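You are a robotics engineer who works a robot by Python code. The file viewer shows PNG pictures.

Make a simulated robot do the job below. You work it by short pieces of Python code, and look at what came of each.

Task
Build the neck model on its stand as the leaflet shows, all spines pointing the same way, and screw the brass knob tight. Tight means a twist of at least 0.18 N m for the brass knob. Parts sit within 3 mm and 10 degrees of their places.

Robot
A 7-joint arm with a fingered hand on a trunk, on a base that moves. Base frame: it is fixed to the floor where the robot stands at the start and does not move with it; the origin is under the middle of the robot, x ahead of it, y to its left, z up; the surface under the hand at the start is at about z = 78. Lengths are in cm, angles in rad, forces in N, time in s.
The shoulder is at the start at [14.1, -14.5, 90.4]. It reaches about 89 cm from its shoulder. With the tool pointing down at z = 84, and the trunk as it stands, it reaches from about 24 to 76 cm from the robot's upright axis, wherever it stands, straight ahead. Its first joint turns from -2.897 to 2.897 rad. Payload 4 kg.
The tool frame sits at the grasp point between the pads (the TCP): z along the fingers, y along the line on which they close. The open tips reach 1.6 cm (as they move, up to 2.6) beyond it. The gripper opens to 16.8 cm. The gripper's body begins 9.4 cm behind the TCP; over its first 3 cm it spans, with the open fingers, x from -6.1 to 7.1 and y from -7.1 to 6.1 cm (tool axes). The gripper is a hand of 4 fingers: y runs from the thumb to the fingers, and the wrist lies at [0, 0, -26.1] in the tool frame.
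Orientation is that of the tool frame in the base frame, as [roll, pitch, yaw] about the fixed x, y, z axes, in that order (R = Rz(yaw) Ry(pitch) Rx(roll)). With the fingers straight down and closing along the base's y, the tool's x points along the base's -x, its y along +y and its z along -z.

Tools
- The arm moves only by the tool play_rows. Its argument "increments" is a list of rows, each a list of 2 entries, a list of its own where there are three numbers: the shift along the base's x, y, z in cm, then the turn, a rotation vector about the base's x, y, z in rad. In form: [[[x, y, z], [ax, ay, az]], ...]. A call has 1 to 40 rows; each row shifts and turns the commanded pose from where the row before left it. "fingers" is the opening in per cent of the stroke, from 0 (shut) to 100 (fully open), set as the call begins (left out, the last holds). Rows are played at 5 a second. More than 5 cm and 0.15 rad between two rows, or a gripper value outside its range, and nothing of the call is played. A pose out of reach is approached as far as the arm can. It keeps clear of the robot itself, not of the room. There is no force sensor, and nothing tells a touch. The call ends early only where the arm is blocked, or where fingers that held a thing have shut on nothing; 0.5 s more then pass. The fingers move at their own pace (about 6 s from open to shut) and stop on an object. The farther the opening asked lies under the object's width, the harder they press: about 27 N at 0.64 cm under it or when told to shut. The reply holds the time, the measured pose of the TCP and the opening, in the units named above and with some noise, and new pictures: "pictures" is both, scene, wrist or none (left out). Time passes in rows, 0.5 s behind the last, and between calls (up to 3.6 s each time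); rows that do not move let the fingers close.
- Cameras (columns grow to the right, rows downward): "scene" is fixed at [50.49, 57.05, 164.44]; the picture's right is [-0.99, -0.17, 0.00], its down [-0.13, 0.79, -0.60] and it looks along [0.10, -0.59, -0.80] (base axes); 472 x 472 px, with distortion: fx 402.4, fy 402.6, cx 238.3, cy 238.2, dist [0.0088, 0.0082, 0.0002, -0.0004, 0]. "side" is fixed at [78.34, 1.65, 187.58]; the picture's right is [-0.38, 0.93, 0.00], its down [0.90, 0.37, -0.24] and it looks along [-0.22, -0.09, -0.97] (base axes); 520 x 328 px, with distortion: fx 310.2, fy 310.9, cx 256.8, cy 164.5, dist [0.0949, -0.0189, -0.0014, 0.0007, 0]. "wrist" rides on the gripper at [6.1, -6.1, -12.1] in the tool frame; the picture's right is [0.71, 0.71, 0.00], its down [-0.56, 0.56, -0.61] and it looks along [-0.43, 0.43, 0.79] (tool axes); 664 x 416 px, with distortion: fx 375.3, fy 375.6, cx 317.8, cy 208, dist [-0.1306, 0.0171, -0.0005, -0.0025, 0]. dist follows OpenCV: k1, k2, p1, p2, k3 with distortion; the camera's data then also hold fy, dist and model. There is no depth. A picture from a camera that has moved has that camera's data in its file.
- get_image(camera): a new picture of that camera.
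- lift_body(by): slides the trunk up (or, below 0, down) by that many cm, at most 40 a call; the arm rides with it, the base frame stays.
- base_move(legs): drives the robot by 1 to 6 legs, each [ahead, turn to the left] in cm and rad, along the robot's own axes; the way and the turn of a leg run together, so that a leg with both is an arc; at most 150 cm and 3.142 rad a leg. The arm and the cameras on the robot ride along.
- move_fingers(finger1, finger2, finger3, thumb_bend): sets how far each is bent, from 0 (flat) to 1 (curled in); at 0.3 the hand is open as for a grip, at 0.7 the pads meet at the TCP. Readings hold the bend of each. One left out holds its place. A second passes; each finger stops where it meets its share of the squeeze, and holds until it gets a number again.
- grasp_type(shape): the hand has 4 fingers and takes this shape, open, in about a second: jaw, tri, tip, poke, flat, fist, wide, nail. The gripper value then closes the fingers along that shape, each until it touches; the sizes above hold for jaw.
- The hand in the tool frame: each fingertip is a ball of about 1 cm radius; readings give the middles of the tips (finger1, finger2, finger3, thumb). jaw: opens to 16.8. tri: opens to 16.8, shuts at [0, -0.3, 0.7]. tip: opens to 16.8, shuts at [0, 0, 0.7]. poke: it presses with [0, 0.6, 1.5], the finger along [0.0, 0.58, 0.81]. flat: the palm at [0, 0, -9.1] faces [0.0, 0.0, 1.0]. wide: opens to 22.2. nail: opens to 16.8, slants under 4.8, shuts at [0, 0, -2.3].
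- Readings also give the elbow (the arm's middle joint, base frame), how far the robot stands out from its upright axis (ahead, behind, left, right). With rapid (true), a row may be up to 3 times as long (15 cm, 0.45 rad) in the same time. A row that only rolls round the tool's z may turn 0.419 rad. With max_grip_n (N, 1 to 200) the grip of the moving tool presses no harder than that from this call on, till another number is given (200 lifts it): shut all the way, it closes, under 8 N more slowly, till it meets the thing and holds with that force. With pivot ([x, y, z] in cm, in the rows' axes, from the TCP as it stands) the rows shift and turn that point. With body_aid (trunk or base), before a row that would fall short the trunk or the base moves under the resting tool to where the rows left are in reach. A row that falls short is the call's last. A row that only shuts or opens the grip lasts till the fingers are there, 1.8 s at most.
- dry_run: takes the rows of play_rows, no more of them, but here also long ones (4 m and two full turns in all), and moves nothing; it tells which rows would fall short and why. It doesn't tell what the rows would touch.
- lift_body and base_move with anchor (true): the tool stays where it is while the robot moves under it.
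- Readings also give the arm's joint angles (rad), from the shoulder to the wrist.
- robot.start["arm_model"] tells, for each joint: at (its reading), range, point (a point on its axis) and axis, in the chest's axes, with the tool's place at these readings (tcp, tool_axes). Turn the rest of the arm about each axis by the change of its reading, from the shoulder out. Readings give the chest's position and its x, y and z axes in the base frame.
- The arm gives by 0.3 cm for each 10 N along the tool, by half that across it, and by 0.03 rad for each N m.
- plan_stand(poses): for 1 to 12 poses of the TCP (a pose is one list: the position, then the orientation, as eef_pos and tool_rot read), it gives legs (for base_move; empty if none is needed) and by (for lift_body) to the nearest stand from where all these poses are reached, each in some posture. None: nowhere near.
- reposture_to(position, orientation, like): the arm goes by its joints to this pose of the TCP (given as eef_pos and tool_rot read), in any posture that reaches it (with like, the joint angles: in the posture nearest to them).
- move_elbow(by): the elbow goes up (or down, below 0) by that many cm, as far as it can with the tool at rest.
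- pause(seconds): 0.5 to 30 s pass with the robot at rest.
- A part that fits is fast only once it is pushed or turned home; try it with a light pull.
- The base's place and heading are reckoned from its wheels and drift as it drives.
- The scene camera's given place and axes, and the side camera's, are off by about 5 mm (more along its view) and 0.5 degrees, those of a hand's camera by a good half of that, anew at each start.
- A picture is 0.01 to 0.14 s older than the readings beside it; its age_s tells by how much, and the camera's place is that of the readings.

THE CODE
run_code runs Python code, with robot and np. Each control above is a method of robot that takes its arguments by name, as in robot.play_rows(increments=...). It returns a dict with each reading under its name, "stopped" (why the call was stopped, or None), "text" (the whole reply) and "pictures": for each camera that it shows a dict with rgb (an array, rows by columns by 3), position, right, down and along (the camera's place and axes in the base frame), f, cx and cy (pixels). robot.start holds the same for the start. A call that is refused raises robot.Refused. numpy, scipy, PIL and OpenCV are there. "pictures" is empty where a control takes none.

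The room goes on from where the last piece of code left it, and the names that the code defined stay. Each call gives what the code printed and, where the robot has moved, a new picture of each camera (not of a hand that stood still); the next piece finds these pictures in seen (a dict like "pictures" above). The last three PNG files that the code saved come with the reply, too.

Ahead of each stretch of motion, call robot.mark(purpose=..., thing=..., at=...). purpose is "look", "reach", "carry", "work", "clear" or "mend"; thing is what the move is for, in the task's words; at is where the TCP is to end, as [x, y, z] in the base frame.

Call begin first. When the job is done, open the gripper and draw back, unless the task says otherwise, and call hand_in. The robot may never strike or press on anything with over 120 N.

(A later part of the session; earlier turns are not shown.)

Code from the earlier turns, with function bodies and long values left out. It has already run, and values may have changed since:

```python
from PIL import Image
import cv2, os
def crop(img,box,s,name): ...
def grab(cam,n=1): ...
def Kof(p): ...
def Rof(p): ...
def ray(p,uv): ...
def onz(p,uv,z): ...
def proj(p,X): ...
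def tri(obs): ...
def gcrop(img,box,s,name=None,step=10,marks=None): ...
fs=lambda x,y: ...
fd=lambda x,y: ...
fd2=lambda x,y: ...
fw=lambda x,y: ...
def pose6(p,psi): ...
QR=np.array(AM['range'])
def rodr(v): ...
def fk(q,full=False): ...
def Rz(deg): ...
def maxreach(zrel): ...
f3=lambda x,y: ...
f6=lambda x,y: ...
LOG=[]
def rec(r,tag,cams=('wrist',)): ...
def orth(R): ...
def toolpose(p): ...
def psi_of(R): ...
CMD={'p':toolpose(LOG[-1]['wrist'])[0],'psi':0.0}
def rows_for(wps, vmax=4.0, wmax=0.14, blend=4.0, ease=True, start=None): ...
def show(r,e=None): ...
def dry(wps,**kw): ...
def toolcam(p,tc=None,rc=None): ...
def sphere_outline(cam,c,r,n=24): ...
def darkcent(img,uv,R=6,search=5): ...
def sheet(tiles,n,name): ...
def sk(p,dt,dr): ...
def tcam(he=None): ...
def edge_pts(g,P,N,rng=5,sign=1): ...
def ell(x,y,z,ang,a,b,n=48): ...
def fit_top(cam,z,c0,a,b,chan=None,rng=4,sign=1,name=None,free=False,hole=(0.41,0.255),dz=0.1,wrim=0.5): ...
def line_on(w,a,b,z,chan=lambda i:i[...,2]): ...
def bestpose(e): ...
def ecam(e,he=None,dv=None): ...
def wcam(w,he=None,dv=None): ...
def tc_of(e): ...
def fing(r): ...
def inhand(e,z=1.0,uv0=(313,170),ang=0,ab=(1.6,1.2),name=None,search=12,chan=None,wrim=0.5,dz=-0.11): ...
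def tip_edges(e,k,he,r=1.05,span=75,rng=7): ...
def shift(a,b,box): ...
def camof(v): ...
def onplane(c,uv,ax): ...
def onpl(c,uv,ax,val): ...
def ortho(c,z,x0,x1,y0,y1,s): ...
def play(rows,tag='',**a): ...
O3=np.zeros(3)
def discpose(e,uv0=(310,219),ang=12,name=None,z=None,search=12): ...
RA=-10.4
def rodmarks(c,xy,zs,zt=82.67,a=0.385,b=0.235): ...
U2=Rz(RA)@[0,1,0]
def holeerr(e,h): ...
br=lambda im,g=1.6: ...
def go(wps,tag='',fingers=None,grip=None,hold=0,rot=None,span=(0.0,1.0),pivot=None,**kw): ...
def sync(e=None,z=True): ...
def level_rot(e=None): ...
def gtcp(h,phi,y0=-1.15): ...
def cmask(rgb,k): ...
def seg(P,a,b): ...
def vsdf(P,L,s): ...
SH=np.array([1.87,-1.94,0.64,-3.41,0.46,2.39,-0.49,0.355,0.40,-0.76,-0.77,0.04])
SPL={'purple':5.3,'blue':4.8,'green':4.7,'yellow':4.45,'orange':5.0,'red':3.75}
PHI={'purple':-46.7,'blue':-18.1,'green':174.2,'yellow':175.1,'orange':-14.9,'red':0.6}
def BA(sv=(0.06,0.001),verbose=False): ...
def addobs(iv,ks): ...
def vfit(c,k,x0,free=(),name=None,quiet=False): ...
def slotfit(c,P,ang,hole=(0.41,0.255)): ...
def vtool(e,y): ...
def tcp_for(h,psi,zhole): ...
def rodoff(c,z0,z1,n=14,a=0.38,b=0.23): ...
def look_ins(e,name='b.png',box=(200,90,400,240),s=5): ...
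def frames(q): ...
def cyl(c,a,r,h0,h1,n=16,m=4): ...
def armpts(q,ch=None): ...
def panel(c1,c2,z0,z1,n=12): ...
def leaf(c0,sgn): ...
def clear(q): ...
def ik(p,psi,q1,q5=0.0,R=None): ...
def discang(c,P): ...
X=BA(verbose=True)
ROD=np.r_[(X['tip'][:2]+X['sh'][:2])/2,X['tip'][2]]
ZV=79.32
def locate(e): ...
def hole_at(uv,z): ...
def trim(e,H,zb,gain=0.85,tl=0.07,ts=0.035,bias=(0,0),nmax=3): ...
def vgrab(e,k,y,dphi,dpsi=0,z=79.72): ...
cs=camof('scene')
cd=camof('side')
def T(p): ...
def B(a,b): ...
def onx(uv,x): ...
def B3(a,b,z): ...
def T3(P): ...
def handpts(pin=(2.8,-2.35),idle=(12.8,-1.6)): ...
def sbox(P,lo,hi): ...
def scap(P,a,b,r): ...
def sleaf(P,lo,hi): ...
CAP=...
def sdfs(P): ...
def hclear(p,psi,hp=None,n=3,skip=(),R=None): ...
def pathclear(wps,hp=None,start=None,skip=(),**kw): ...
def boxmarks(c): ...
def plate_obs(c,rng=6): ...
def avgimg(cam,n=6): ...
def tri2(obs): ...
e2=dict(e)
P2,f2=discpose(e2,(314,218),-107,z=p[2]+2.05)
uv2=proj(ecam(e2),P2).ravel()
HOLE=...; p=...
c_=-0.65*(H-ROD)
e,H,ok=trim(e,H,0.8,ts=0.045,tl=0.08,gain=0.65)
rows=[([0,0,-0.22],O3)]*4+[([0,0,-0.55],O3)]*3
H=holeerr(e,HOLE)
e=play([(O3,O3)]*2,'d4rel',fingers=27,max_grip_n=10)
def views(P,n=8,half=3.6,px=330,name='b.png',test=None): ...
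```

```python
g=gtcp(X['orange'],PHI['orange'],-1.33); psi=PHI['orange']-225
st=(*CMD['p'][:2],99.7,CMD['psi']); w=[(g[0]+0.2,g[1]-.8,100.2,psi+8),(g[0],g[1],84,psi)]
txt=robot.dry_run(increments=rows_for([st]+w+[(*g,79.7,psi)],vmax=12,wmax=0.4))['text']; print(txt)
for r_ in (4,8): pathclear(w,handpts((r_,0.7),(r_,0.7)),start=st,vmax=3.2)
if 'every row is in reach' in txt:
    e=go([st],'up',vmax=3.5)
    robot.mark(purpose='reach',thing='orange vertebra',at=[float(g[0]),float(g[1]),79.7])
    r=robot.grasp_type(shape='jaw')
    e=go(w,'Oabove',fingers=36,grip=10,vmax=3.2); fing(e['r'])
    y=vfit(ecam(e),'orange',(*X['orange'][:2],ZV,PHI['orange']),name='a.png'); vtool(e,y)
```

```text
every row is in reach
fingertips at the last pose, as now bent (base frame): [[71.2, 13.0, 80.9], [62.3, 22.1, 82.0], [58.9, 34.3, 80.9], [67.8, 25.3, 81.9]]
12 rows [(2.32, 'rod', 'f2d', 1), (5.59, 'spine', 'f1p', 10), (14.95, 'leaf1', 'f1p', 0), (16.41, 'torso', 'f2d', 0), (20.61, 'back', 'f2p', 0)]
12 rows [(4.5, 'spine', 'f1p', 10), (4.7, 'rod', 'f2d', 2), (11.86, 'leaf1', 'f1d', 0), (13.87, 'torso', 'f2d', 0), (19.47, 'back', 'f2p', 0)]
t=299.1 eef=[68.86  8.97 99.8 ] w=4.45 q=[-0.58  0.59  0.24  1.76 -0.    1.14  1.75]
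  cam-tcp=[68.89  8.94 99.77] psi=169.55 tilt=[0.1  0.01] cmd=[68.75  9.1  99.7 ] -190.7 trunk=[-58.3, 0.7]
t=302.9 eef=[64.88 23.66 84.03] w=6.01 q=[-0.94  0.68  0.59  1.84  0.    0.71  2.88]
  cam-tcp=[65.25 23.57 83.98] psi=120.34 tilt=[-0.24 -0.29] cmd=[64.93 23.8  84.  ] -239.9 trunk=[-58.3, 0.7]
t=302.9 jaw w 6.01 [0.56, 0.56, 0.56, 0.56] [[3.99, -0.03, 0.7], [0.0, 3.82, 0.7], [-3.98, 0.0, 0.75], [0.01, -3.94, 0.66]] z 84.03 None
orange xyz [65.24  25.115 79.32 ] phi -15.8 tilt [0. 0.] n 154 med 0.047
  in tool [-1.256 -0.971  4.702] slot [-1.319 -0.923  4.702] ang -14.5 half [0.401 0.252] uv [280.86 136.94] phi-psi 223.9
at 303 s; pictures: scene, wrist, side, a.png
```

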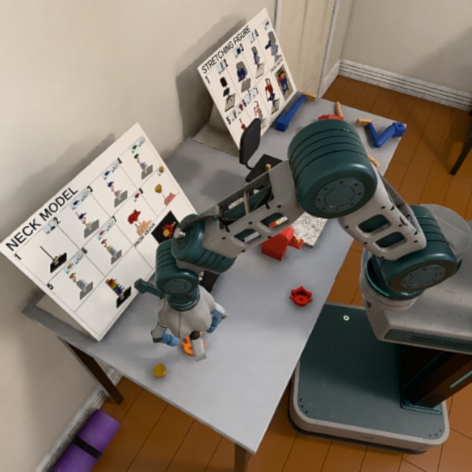

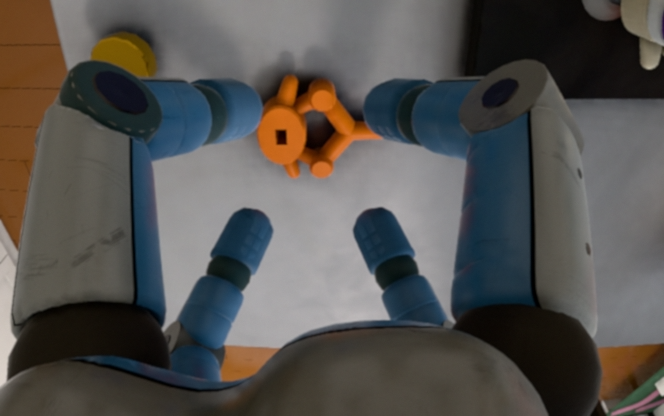

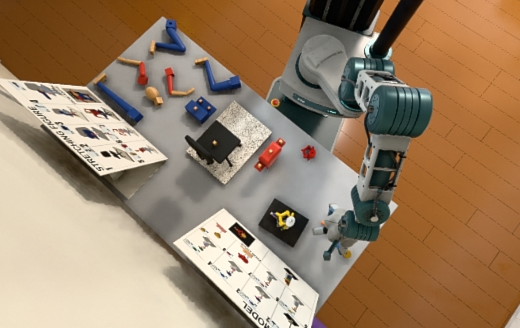

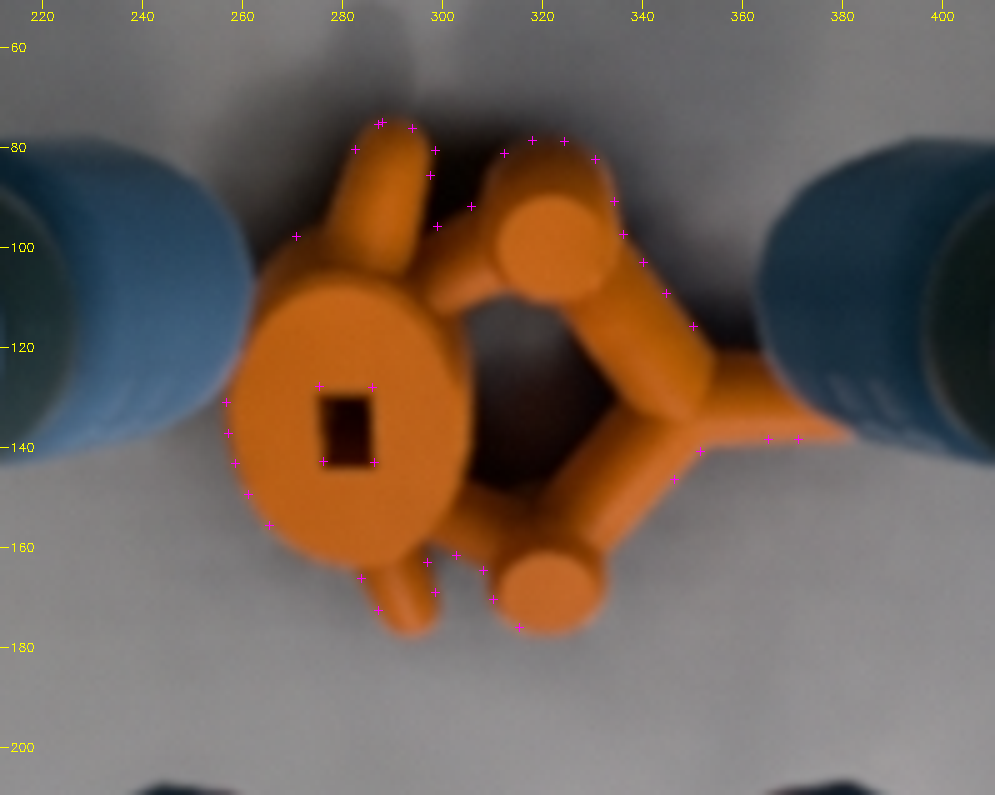

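```python
y[3]=-15.1
e,HOLE,y=vgrab(e,'orange',y,225); print(HOLE)
```

```text
t=304.1 eef=[64.96 23.91 79.74] w=6.02 q=[-0.94  0.67  0.7   1.84  0.    0.59  2.89]
  cam-tcp=[64.95 23.8  79.77] psi=119.84 tilt=[ 0.16 -0.18] cmd=[64.89 23.83 79.72] -240.1 trunk=[-58.3, 0.7]
t=304.1 jaw w 6.02 [0.56, 0.56, 0.56, 0.56] [[3.99, -0.03, 0.7], [-0.05, 4.05, 0.64], [-3.98, 0.0, 0.75], [0.0, -3.92, 0.74]] z 79.74 None
orange xyz [65.258 25.021 79.32 ] phi -15.8 tilt [0. 0.] n 218 med 0.053
  in tool [-0.886 -0.811  0.453] slot [-0.955 -0.786  0.452] ang -13.5 half [0.405 0.257] uv [281.25 182.4 ] phi-psi 224.5
t=305.9 eef=[64.97 23.94 79.69] w=4.2 q=[-0.94  0.67  0.71  1.84  0.    0.6   2.89]
  cam-tcp=[65.01 23.84 79.56] psi=119.85 tilt=[-0.07 -0.15] cmd=[64.89 23.83 79.72] -240.1 trunk=[-58.3, 0.7]
t=305.9 jaw w 4.2 [0.61, 0.61, 0.6, 0.6] [[2.98, 0.06, 0.61], [0.03, 2.96, 0.6], [-3.01, 0.0, 0.6], [-0.06, -2.88, 0.56]] z 79.69 None
orange xyz [65.166 25.135 79.32 ] phi -15.2 tilt [0. 0.] n 156 med 0.044
  in tool [-0.993 -0.785  0.338] slot [-1.009 -0.79   0.338] ang -13.3 half [0.406 0.257] uv [280.06 184.76] phi-psi 224.9
t=307.1 eef=[64.91 23.97 81.21] w=4.21 q=[-0.94  0.67  0.66  1.84  0.    0.64  2.89]
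  cam-tcp=[64.96 23.8  81.11] psi=119.79 tilt=[-0.15 -0.21] cmd=[64.89 23.83 81.3 ] -240.1 trunk=[-58.3, 0.7]
t=307.1 jaw w 4.21 [0.61, 0.61, 0.6, 0.6] [[2.98, 0.06, 0.61], [-0.02, 2.83, 0.64], [-3.01, 0.0, 0.6], [-0.06, -2.88, 0.56]] z 81.21 None
orange xyz [65.042 25.167 80.784] phi -15.1 tilt [0. 0.] n 171 med 0.024
  in tool [-1.034 -0.749  0.398] slot [-1.041 -0.768  0.398] ang -13.6 half [0.407 0.258] uv [280.07 184.7 ] phi-psi 225.1
[-1.04051817 -0.76755311  0.39752316]
at 307 s; pictures: scene, wrist, side, b.png
```

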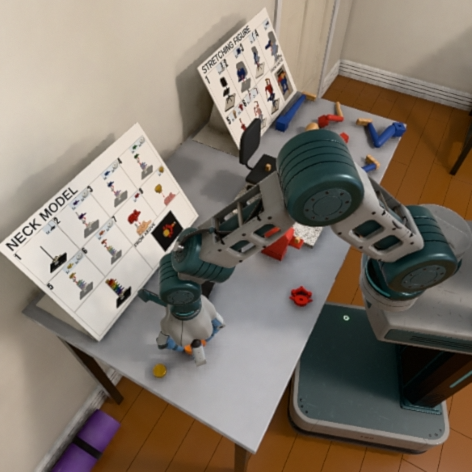

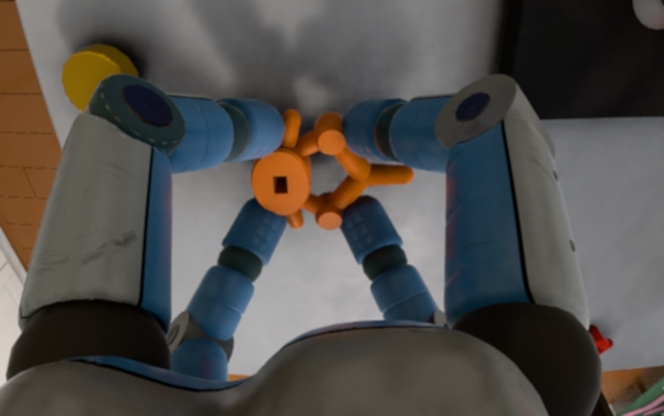

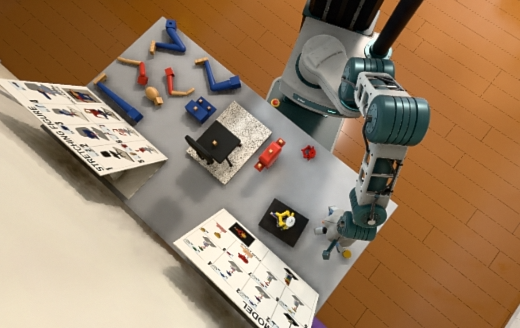

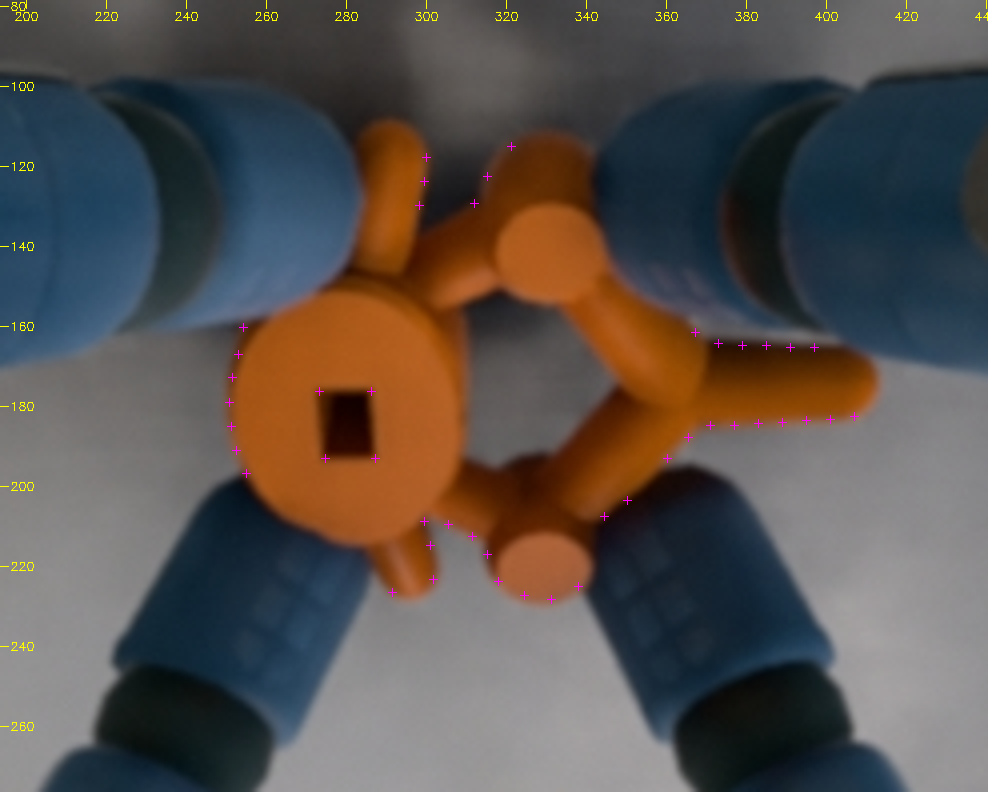

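```python
HOLE=hole_at((280.07,184.7),0.36)
psi=RA-225.6; t=tcp_for(HOLE,psi,ROD[2]+3.0)
robot.mark(purpose='carry',thing='orange vertebra',at=[float(t[0]),float(t[1]),94.9])
w=[(65.6,21,101.2,-238),(t[0],t[1],101.0,psi),(*t,psi)]
pathclear(w,handpts((2.9,.65),(2.9,.65)),vmax=3.4,blend=5)
e=go(w,'Ohover',vmax=3.4,blend=5); fing(e['r'])
p,R=bestpose(e); y=vfit(ecam(e),'orange',(*(p+R@HOLE),RA)); h1=vtool(e,y); HOLE=(HOLE+h1)/2
H=holeerr(e,HOLE)
c_=-0.65*(H-ROD)
e=play([([c_[0],c_[1],-0.55],O3),([0,0,-0.35],O3)],'Onear'); H=holeerr(e,HOLE)
e,H,ok=trim(e,H,1.5,ts=0.05,tl=0.1,gain=0.65); print(ok)
look_ins(e,box=(220,60,420,240))
```

```text
12 rows [(2.14, 'rod', 'f3d', 11), (5.44, 'spine', 'f1p', 2), (14.83, 'leaf1', 'f1p', 0), (16.11, 'torso', 'f2d', 11), (21.37, 'back', 'f2p', 11)]
t=310.0 eef=[68.96  7.81 99.8 ] w=4.18 q=[-0.65  0.7   0.27  1.71  0.01  1.16  2.49]
  cam-tcp=[69.01  7.87 99.76] psi=123.85 tilt=[-0.19 -0.26] cmd=[68.98  7.68 99.87] -236.0 trunk=[-58.3, 0.7]
t=310.0 jaw w 4.18 [0.61, 0.61, 0.6, 0.6] [[2.98, 0.06, 0.61], [-0.02, 2.83, 0.64], [-3.01, 0.0, 0.6], [-0.06, -2.88, 0.56]] z 99.8 None
orange xyz [64.336  9.445 99.435] phi 47.6 tilt [0. 0.] n 266 med 1.199
  in tool [-3.942  2.963  0.373] slot [-3.931  3.075  0.374] ang 87.8 half [0.412 0.286] uv [300.11 267.17] phi-psi 283.8
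hole [66.663  9.24  99.435] err long -2.409 short -0.161 dv [0.    0.002] {1: 23, 3: 24}
t=310.9 eef=[70.57  7.72 98.84] w=4.13 q=[-0.63  0.68  0.33  1.66  0.01  1.15  2.49]
  cam-tcp=[70.68  7.71 98.76] psi=123.86 tilt=[-0.15 -0.32] cmd=[70.54  7.5  98.97] -236.0 trunk=[-58.3, 0.7]
hole [68.287  9.083 98.458] err long -0.784 short -0.022 dv [-0.003 -0.016] {1: 22, 3: 22}
t=311.6 eef=[71.06  7.59 98.7 ] w=4.16 q=[-0.62  0.67  0.35  1.64  0.01  1.15  2.49]
  cam-tcp=[71.27  7.53 98.57] psi=123.92 tilt=[-0.1  -0.38] cmd=[71.05  7.42 98.82] -236.0 trunk=[-58.3, 0.7]
hole [68.825  9.05  98.315] err long -0.248 short 0.042 dv [0.008 0.042] {1: 20, 3: 20}
t=312.3 eef=[71.23  7.74 98.56] w=4.15 q=[-0.62  0.67  0.35  1.64  0.01  1.15  2.49]
  cam-tcp=[71.32  7.54 98.7 ] psi=123.89 tilt=[-0.18 -0.38] cmd=[71.2   7.37 98.74] -236.0 trunk=[-58.3, 0.7]
hole [68.922  8.993 98.304] err long -0.143 short 0.004 dv [-0.004 -0.022] {1: 20, 3: 20}
t=313.0 eef=[71.29  7.42 98.58] w=4.19 q=[-0.62  0.67  0.35  1.64  0.01  1.15  2.49]
  cam-tcp=[71.23  7.52 98.41] psi=123.90 tilt=[-0.15 -0.28] cmd=[71.29  7.35 98.66] -236.0 trunk=[-58.3, 0.7]
hole [68.927  8.882 98.184] err long -0.118 short -0.104 dv [0.001 0.008] {1: 20, 3: 20}
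False
at 313 s; pictures: scene, wrist, side, b.png
```

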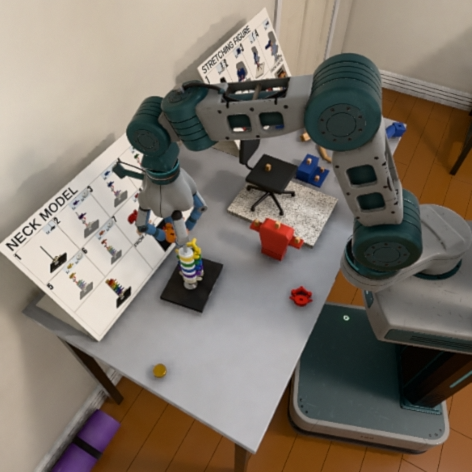

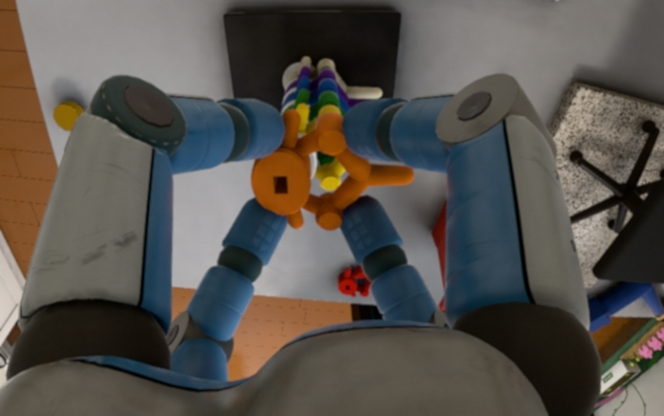

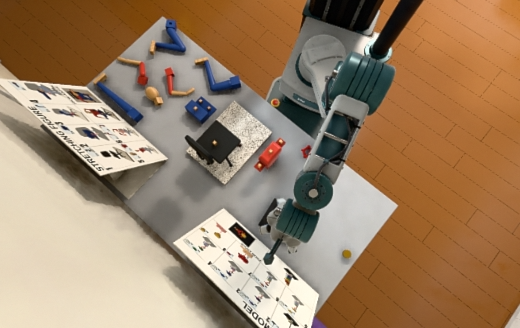

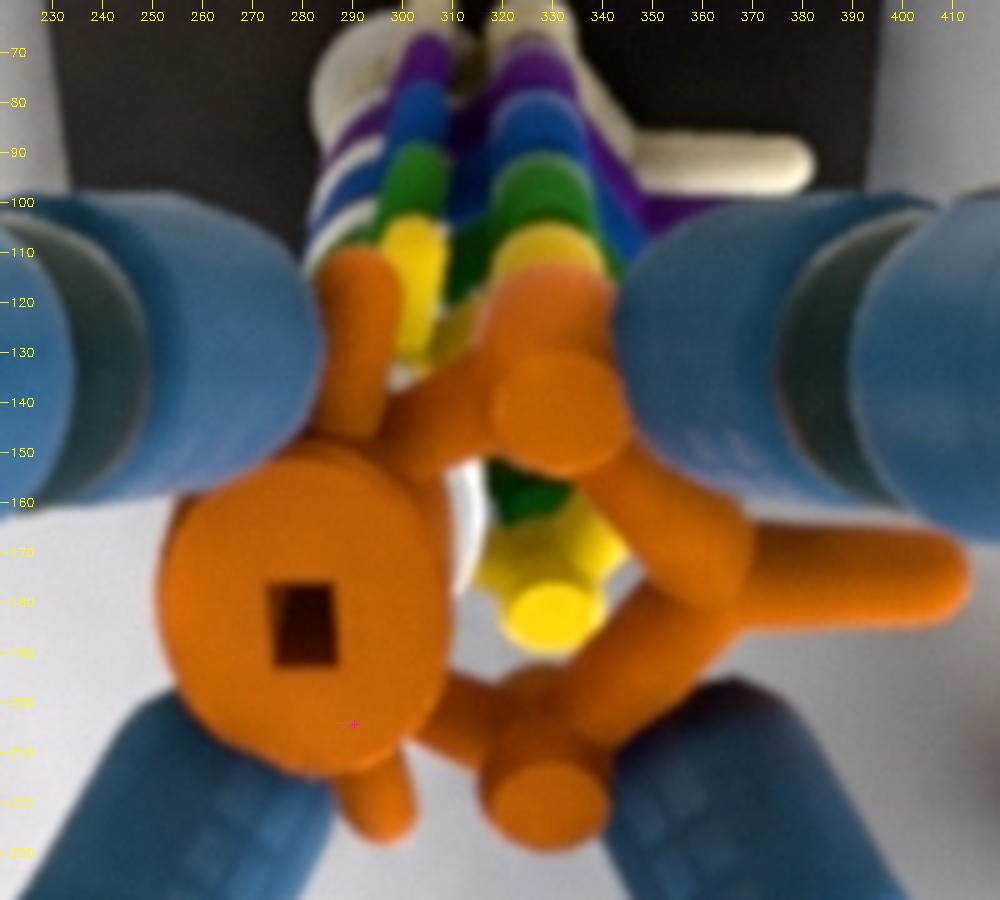

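```python
def slot_in_tool(e,h,ang=RA):
    p,R=bestpose(e); c=ecam(e); P,a,hs=slotfit(c,p+R@h,ang); h1=R.T@(P-p); print('  slot',np.round(h1,3),'ang %.1f'%a,np.round(hs,3),'uv',np.round(proj(c,P),2)); return h1
HOLE=slot_in_tool(e,hole_at((280.07,184.7),0.36)); H=holeerr(e,HOLE)
robot.mark(purpose='mend',thing='orange vertebra',at=[68.95,7.65,98.85])
c_=-(H-ROD)
e=play([([c_[0]*.3,c_[1]*.3,0.35],O3),([c_[0]*.45,c_[1]*.45,0.05],O3),([c_[0]*.25,c_[1]*.25,0],O3),([0,0,-0.15],O3)],'Oback'); H=holeerr(e,HOLE)
robot.mark(purpose='carry',thing='orange vertebra',at=[68.95,7.65,94.9])
e,H,ok=trim(e,H,1.5,ts=0.05,tl=0.11,gain=0.7,nmax=2); print(ok); slot_in_tool(e,HOLE)
look_ins(e,box=(220,60,420,240))
```

```text
slot [-1.015 -0.778  0.36 ] ang -9.7 [0.407 0.258] uv [280.22 184.7 ]
hole [71.339  8.74  98.186] err long 2.280 short 0.192 dv [0.001 0.008] {1: 20, 3: 20}
t=314.3 eef=[69.06  7.73 98.81] w=4.18 q=[-0.65  0.71  0.28  1.74  0.01  1.13  2.48]
  cam-tcp=[69.11  7.68 98.69] psi=123.94 tilt=[-0.11 -0.37] cmd=[69.01  7.57 98.91] -236.0 trunk=[-58.3, 0.7]
hole [69.126  8.939 98.407] err long 0.068 short -0.012 dv [-0.001 -0.005] {1: 23, 3: 23}
True
  slot [-1.01  -0.776  0.36 ] ang -10.1 [0.408 0.257] uv [280.35 184.65]
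at 314 s; pictures: scene, wrist, side, b.png
```

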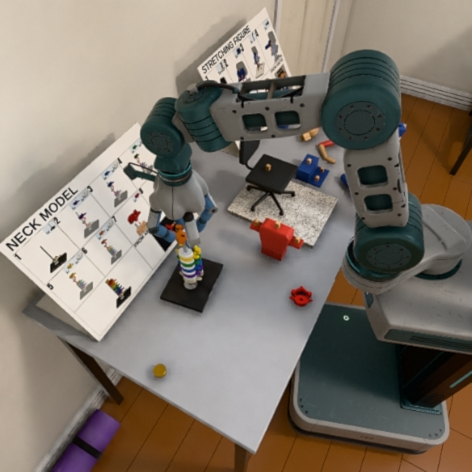

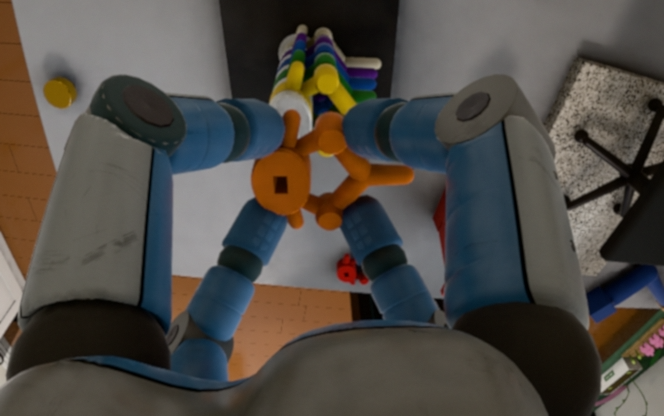

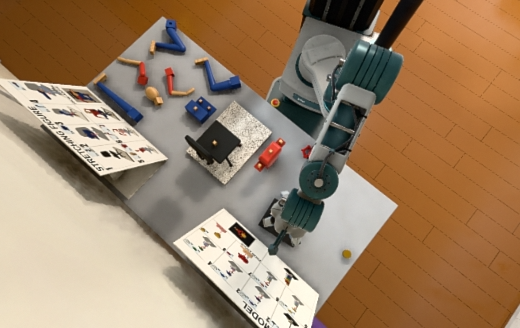

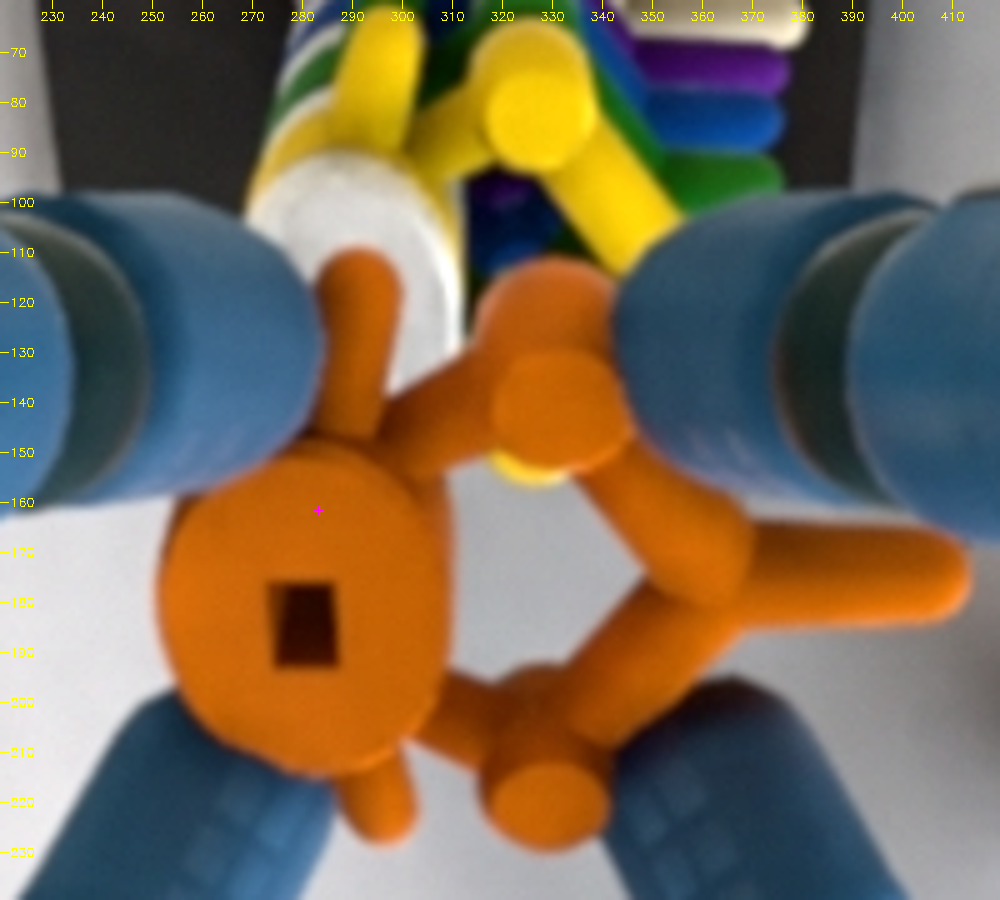

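```python
def thread_step(n,tag):
    e=play([([0,0,-0.25],O3)]*n,tag); H=holeerr(e,HOLE); p,R=bestpose(e); return e,H,p[2]-CMD['p'][2]
e,H,dz=thread_step(5,'Ostud'); h1=slot_in_tool(e,HOLE); print(dz)
if np.linalg.norm(h1-HOLE)<0.1 and dz<0.15:
    e,H,dz=thread_step(5,'Osh'); print(dz); fing(e['r'])
look_ins(e,box=(220,60,420,240))
```

```text
t=315.8 eef=[68.97  7.78 97.58] w=4.1 q=[-0.65  0.71  0.3   1.76  0.01  1.09  2.48]
  cam-tcp=[69.16  7.77 97.52] psi=123.90 tilt=[-0.24 -0.26] cmd=[69.01  7.57 97.66] -236.0 trunk=[-58.3, 0.7]
hole [69.119  8.943 97.219] err long 0.060 short -0.009 dv [-0.013 -0.073] {1: 22, 3: 22}
  slot [-1.005 -0.787  0.36 ] ang -9.3 [0.41  0.256] uv [280.24 184.43]
-0.07647141334648211
t=317.3 eef=[68.96  7.67 96.3 ] w=4.22 q=[-0.65  0.72  0.32  1.78  0.01  1.05  2.48]
  cam-tcp=[68.88  7.75 96.33] psi=123.76 tilt=[-0.14 -0.22] cmd=[69.01  7.57 96.41] -236.0 trunk=[-58.3, 0.7]
hole [69.008  8.905 95.973] err long -0.042 short -0.067 dv [-0.004 -0.02 ] {1: 21, 3: 21}
-0.07344536552368197
t=317.3 jaw w 4.22 [0.61, 0.61, 0.6, 0.6] [[2.98, 0.06, 0.61], [0.0, 2.97, 0.52], [-3.01, 0.0, 0.6], [0.02, -2.74, 0.65]] z 96.3 None
at 317 s; pictures: scene, wrist, side, b.png
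```

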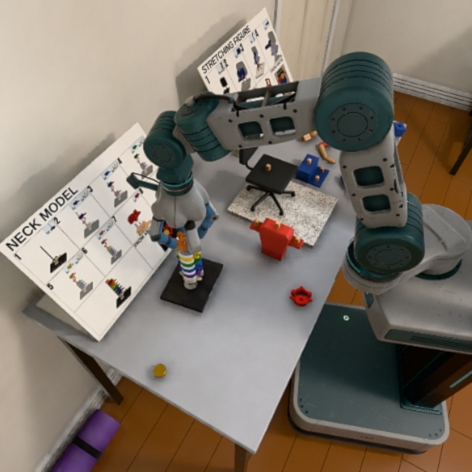

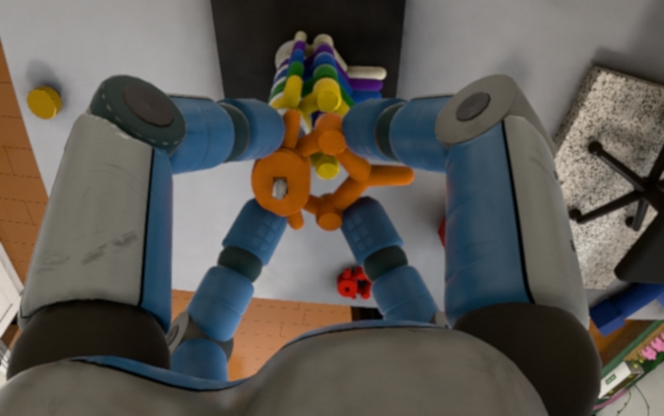

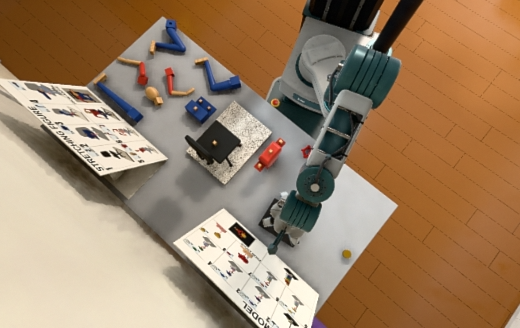

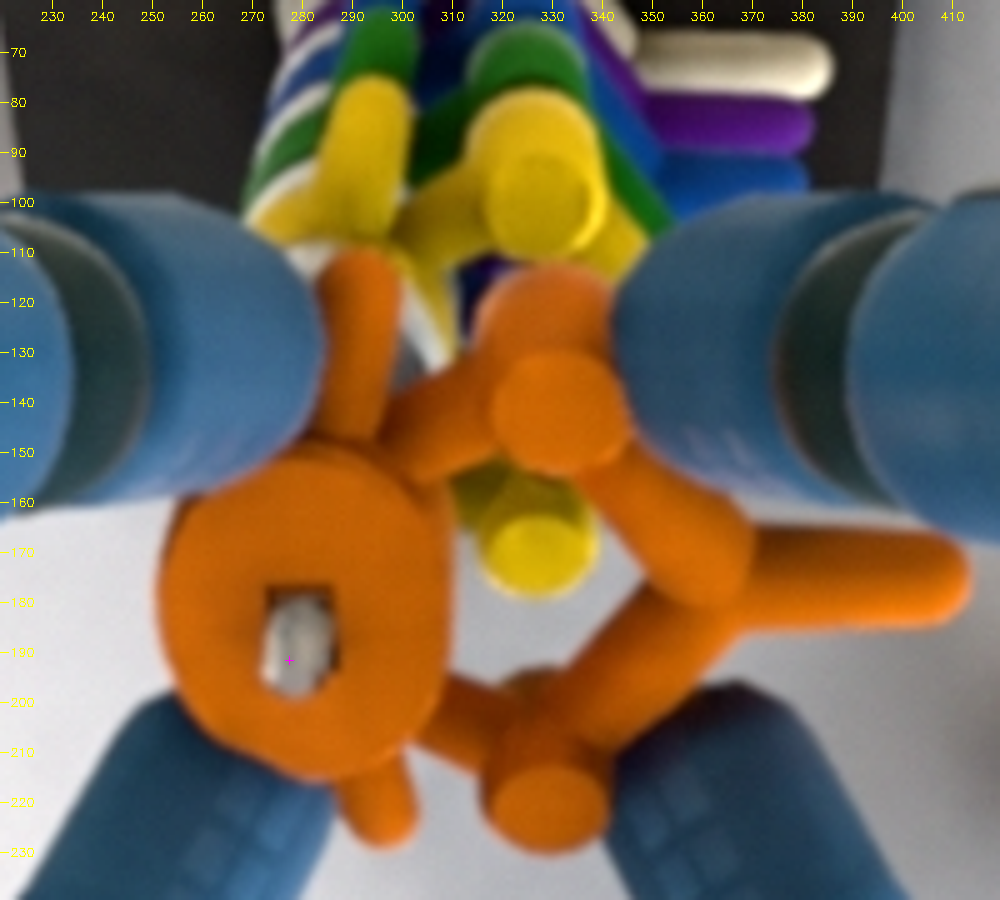

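```python
e=play([([0,0,-0.6],O3),([0,0,-0.6],O3),([0,0,-0.3],O3)],'Oslide'); H=holeerr(e,HOLE)
robot.mark(purpose='clear',thing='orange vertebra',at=[float(CMD['p'][0]),float(CMD['p'][1]),100.0])
e=play([(O3,O3)]*2,'Orel',fingers=36,max_grip_n=10); fing(e['r']); locate(e)
c=ecam(e,None,e['dv']); gcrop(br(e['wrist']['rgb'],1.3),(220,90,420,250),5,'b.png',marks=np.vstack([proj(c,ROD).reshape(1,2),proj(c,[np.r_[ROD[:2],94.3]+Rz(RA)@[1.6*np.cos(a),1.2*np.sin(a),0] for a in np.arange(0,6.28,0.3)])]))
g=gtcp(X['red'],PHI['red'],-1.33); print(g,T(g),QR)
for psi in (-224.4,-44.4):
    dry([(*CMD['p'][:2],100.5,CMD['psi']),(g[0]+2,g[1],100.5,psi),(*g,79.7,psi)],vmax=5,wmax=0.3)
    print(hclear(np.r_[g,79.72],psi,handpts((4,.65),(4,.65))))
```

```text
t=318.4 eef=[68.77  7.8  94.92] w=4.25 q=[-0.66  0.72  0.34  1.8   0.01  1.01  2.48]
  cam-tcp=[69.    7.68 94.78] psi=123.92 tilt=[-0.15 -0.24] cmd=[69.01  7.57 94.91] -236.0 trunk=[-58.3, 0.7]
hole [69.014  8.972 94.533] err long -0.049 short -0.000 dv [-0.004 -0.023] {1: 20, 3: 20}
t=319.5 eef=[69.13  7.77 94.85] w=6.3 q=[-0.66  0.72  0.34  1.8   0.01  1.01  2.48]
  cam-tcp=[69.06  7.73 94.88] psi=123.84 tilt=[-0.21 -0.38] cmd=[69.01  7.57 94.91] -236.0 trunk=[-58.3, 0.7]
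t=319.5 jaw w 6.3 [0.56, 0.56, 0.56, 0.55] [[3.98, -0.05, 0.62], [0.0, 3.88, 0.58], [-3.98, -0.04, 0.56], [0.05, -4.03, 0.58]] z 94.85 None
[42.07564149  7.65415407] [[37.2  21.07]] [[-2.86234  2.86234]
 [-2.35619  2.35619]
 [-1.46608  2.05949]
 [ 0.03491  2.56563]
 [-1.46608  1.46608]
 [-2.00713  2.00713]
 [-3.00197  3.00197]]
every row is in reach
fingertips at the last pose, as now bent (base frame): [[44.9, 5.0, 79.0], [39.3, 5.0, 79.0], [39.2, 10.6, 79.0], [44.9, 10.6, 79.0]]
[(2.39, 'torso', 'f1p'), (10.3, 'plate', 'f2p'), (13.9, 'spine', 'cam')]
every row is in reach
fingertips at the last pose, as now bent (base frame): [[39.2, 10.6, 79.0], [44.8, 10.6, 79.0], [44.9, 5.0, 79.0], [39.3, 5.0, 79.0]]
[(2.39, 'torso', 'f3p'), (10.3, 'plate', 'thp'), (16.54, 'seat', 'f3p')]
at 320 s; pictures: scene, wrist, side, b.png
```

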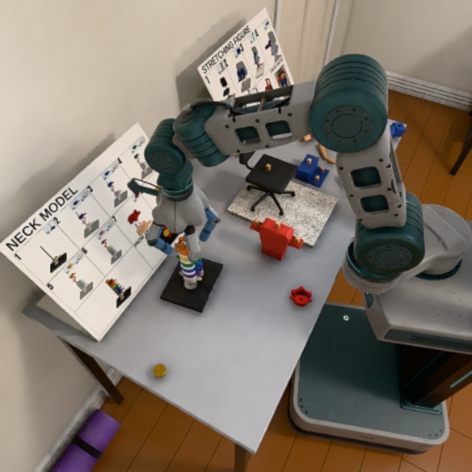

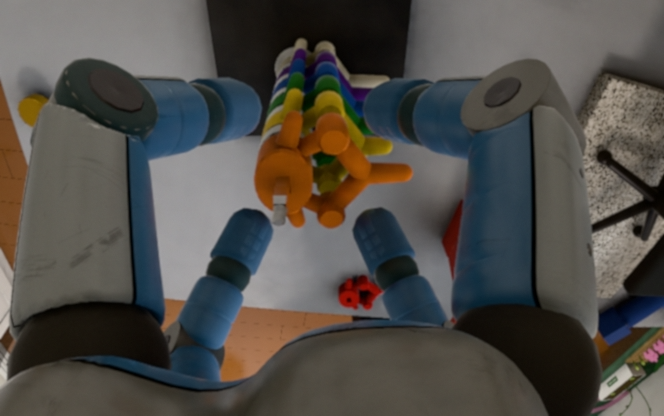

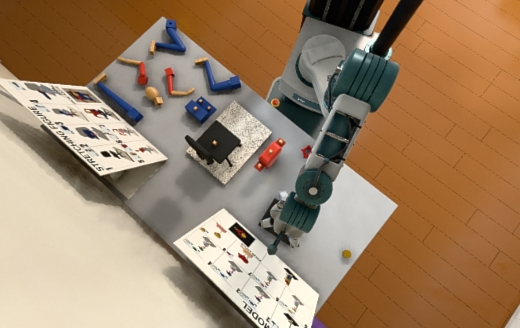

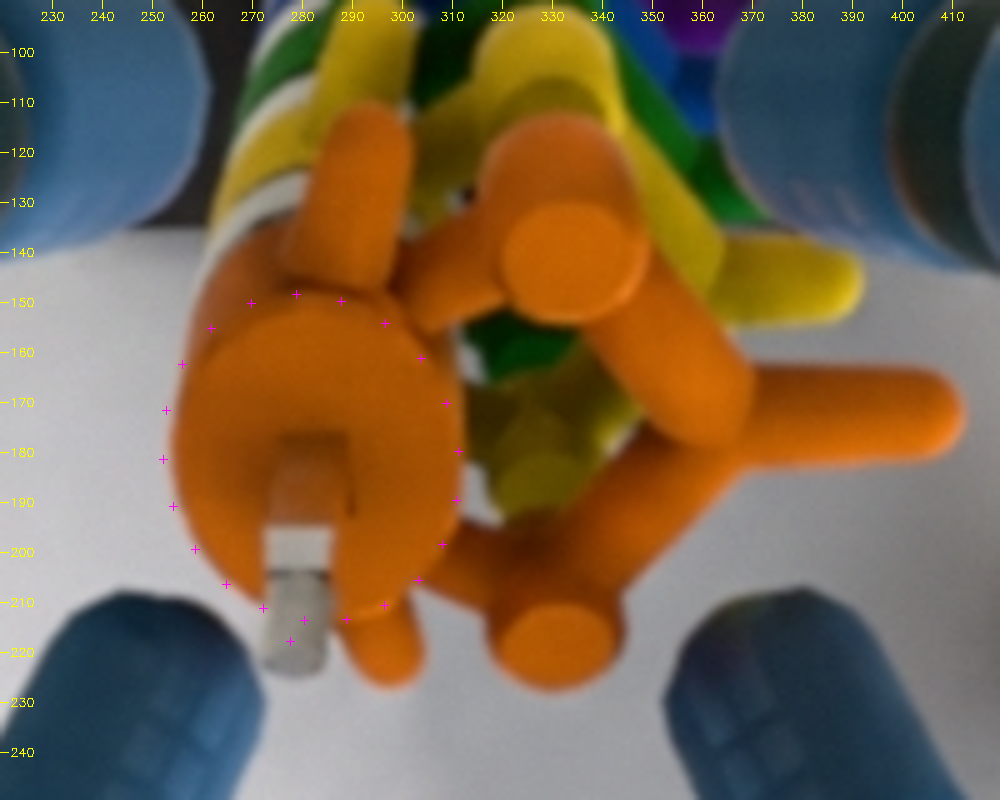

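```python
for z in (100.5,90,79.7):
    for q1 in(-0.6,-0.9,-1.2,-1.5,-1.8,0,0.3):
        q,er=ik(np.r_[g,z],-224.4,q1); 
        if er<0.05: print(z,np.round(q,2),round(er,2),clear(q)['chair'],np.round(armpts(q)['elbow'].mean(0),1))
for nm,a,b in[('torso pegL',(279,164),(299,243)),('torso pegs',(280,141),(297,241.5)),('torso peg far',(259,165),(254,224.5))]:
    print(nm,np.round(T3(tri2([(cd,a),(cs,b)])),2))
gcrop(seen['scene']['rgb'],(235,200,335,320),8,'a.png',step=10,marks=proj(cs,[B3(a,b,z) for a in(42,55.7) for b in(10,14.3) for z in(77.8,89.7)]))
```

```text
100.5 [-0.91  1.28 -0.65  2.57 -0.    1.23 -0.  ] 0.01 (32.5, 'neck') [ 15.8  17.8 132.9]
100.5 [-1.2   1.6  -0.43  2.43 -0.    1.14 -0.  ] 0.0 (32.5, 'neck') [ 16.7  18.5 135.2]
100.5 [-1.5   1.87 -0.23  2.26 -0.    1.11 -0.  ] 0.0 (32.5, 'neck') [ 16.7  17.4 136.2]
100.5 [-1.8   2.09 -0.06  2.09 -0.    1.1   0.  ] 0.0 (32.4, 'neck') [ 16.   15.5 136.2]
100.5 [ 0.3  -1.28 -0.65  2.57 -0.    1.22 -0.  ] 0.0 (32.4, 'neck') [ 26.4 -15.7 132.9]
90 [-1.5   1.87  0.01  2.45 -0.    0.68  0.  ] 0.0 (29.5, 'neck') [ 22.6  15.1 136. ]
90 [-1.8   2.09  0.16  2.26 -0.    0.72  0.  ] 0.0 (29.5, 'neck') [ 21.4  13.9 135.2]
79.7 [-1.5   1.87  0.41  2.46 -0.    0.27  0.  ] 0.0 (27.7, 'j6') [ 31.8  11.6 132.5]
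79.7 [-1.8   2.09  0.5   2.28 -0.    0.37  0.  ] 0.0 (27.6, 'j6') [ 29.   11.6 131.2]
torso pegL [[45.71 14.45 85.24]]
torso pegs [[43.03 11.85 85.94]]
torso peg far [[54.39 12.16 86.2 ]]
at 320 s; pictures: a.png
```

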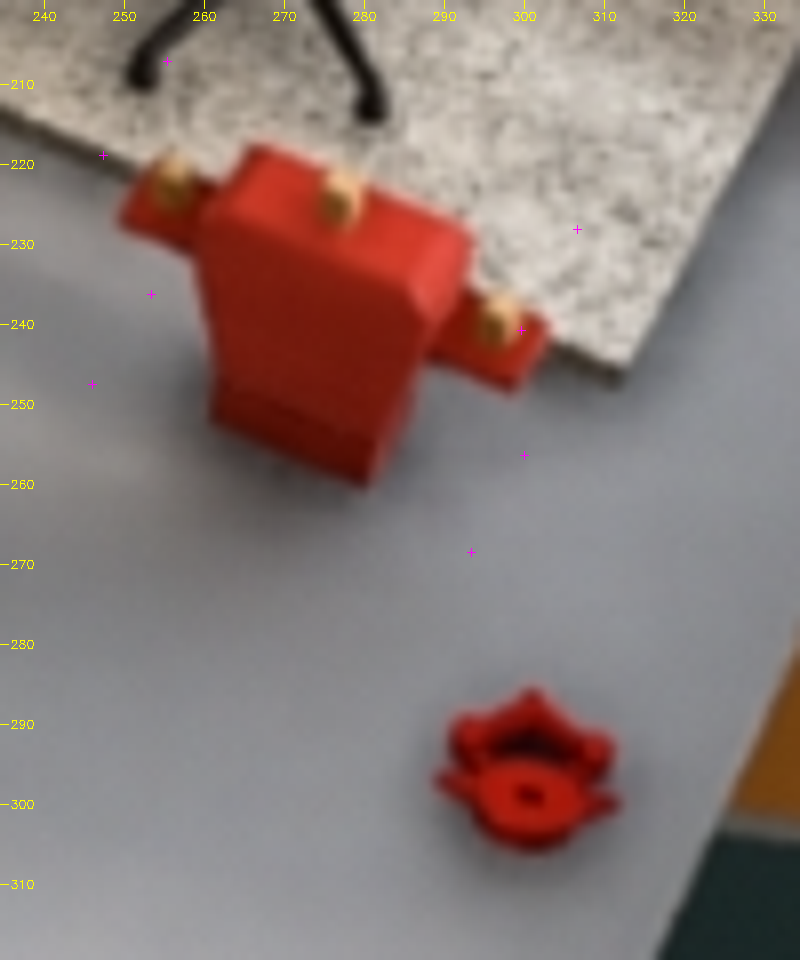

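```python
CAP['spine']=((*T(ROD)[0],93),(*T(ROD-4.5*U2)[0],93),1.5)
psi=PHI['red']-225
w=[(*CMD['p'][:2],101.5,CMD['psi']),(47,10,99,-228),(g[0],g[1]+0.3,91,psi),(g[0],g[1],84,psi)]
pathclear(w,handpts((4,.65),(4,.65)),vmax=3.0,blend=3)
robot.mark(purpose='reach',thing='red vertebra',at=[float(g[0]),float(g[1]),79.7])
e=go(w,'Rabove',vmax=3.0,blend=3); fing(e['r'])
y=vfit(ecam(e),'red',(*X['red'][:2],ZV,PHI['red']),name='a.png'); vtool(e,y)
```

```text
17 rows [(0.57, 'spine', 'f2d', 0), (1.49, 'rod', 'f3d', 0), (2.39, 'torso', 'f1p', 16), (11.89, 'plate', 'f2d', 16), (12.95, 'leaf1', 'f1d', 0)]
t=323.3 eef=[41.96  7.89 83.89] w=6.3 q=[-1.48  1.85  0.23  2.49 -0.    0.42  1.98]
  cam-tcp=[42.1   7.78 83.77] psi=135.38 tilt=[-0.    0.11] cmd=[42.08  7.65 84.  ] -224.4 trunk=[-58.3, 0.7]
t=323.3 jaw w 6.3 [0.56, 0.56, 0.56, 0.55] [[3.98, -0.05, 0.62], [0.0, 3.88, 0.58], [-3.98, -0.04, 0.56], [0.05, -4.03, 0.58]] z 83.89 None
red xyz [42.073  8.911 79.32 ] phi 0.5 tilt [0. 0.] n 153 med 0.023
  in tool [-0.72  -0.811  4.523] slot [-0.743 -0.81   4.523] ang 1.7 half [0.407 0.25 ] uv [290.21 132.57] phi-psi 225.2
at 323 s; pictures: scene, wrist, side, a.png
```

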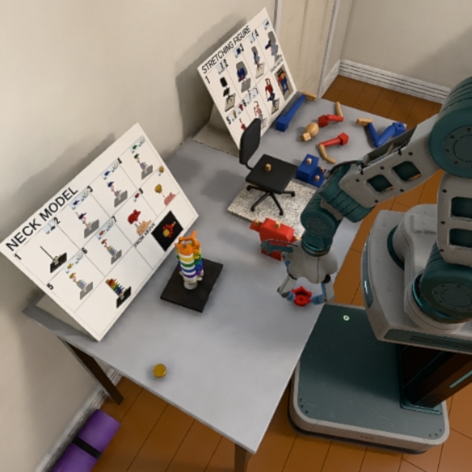

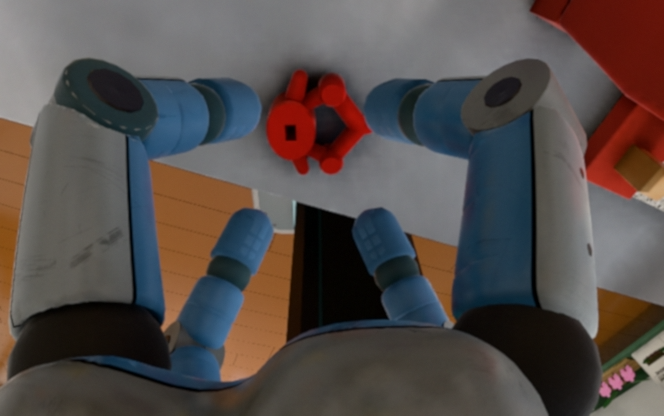

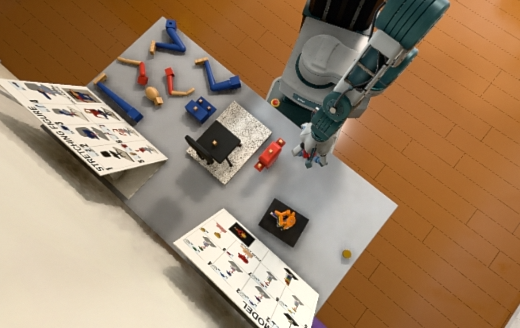

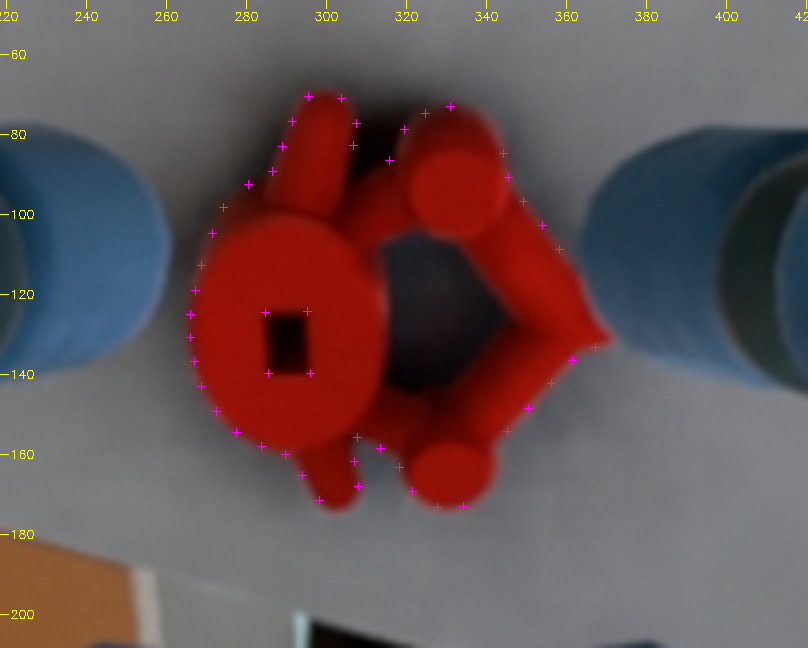

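```python
e,HOLE,y=vgrab(e,'red',y,225); print(HOLE)
```

```text
t=324.7 eef=[42.18  7.62 79.8 ] w=6.3 q=[-1.6   1.95  0.44  2.4  -0.    0.31  2.  ]
  cam-tcp=[42.27  7.48 79.68] psi=135.42 tilt=[-0.03  0.02] cmd=[42.09  7.58 79.72] -224.5 trunk=[-58.3, 0.7]
t=324.7 jaw w 6.3 [0.56, 0.56, 0.56, 0.55] [[3.98, -0.05, 0.62], [0.0, 3.88, 0.58], [-3.98, -0.04, 0.56], [0.05, -4.03, 0.58]] z 79.8 None
red xyz [42.052  9.002 79.32 ] phi 0.0 tilt [0. 0.] n 191 med 0.034
  in tool [-1.166 -0.951  0.423] slot [-1.22  -0.923  0.423] ang 1.4 half [0.408 0.257] uv [274.25 184.69] phi-psi 224.6
t=326.5 eef=[42.15  7.64 79.82] w=4.09 q=[-1.6   1.95  0.44  2.4  -0.    0.31  2.  ]
  cam-tcp=[42.23  7.51 79.7 ] psi=135.42 tilt=[-0.03  0.04] cmd=[42.09  7.58 79.72] -224.5 trunk=[-58.3, 0.7]
t=326.5 jaw w 4.09 [0.61, 0.61, 0.61, 0.6] [[2.89, -0.03, 0.63], [-0.05, 2.97, 0.6], [-2.91, 0.08, 0.63], [-0.02, -2.85, 0.59]] z 79.82 None
red xyz [42.16   8.752 79.32 ] phi -0.6 tilt [0. 0.] n 121 med 0.043
  in tool [-0.889 -0.854  0.45 ] slot [-0.97  -0.791  0.45 ] ang 2.2 half [0.407 0.253] uv [280.91 182.6 ] phi-psi 224.0
t=327.6 eef=[42.05  7.63 81.34] w=4.09 q=[-1.6   1.95  0.37  2.41 -0.    0.36  2.  ]
  cam-tcp=[42.2   7.5  81.29] psi=135.36 tilt=[0.11 0.05] cmd=[42.09  7.58 81.3 ] -224.5 trunk=[-58.3, 0.7]
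t=327.6 jaw w 4.09 [0.61, 0.61, 0.61, 0.6] [[2.89, -0.03, 0.63], [-0.05, 2.97, 0.6], [-2.91, 0.08, 0.63], [-0.02, -2.85, 0.59]] z 81.34 None
red xyz [42.025  8.758 80.889] phi -0.1 tilt [0. 0.] n 127 med 0.023
  in tool [-0.938 -0.795  0.435] slot [-0.959 -0.795  0.435] ang 1.4 half [0.406 0.251] uv [281.   182.58] phi-psi 224.6
[-0.95864424 -0.79461045  0.43501013]
at 328 s; pictures: scene, wrist, side, b.png
```

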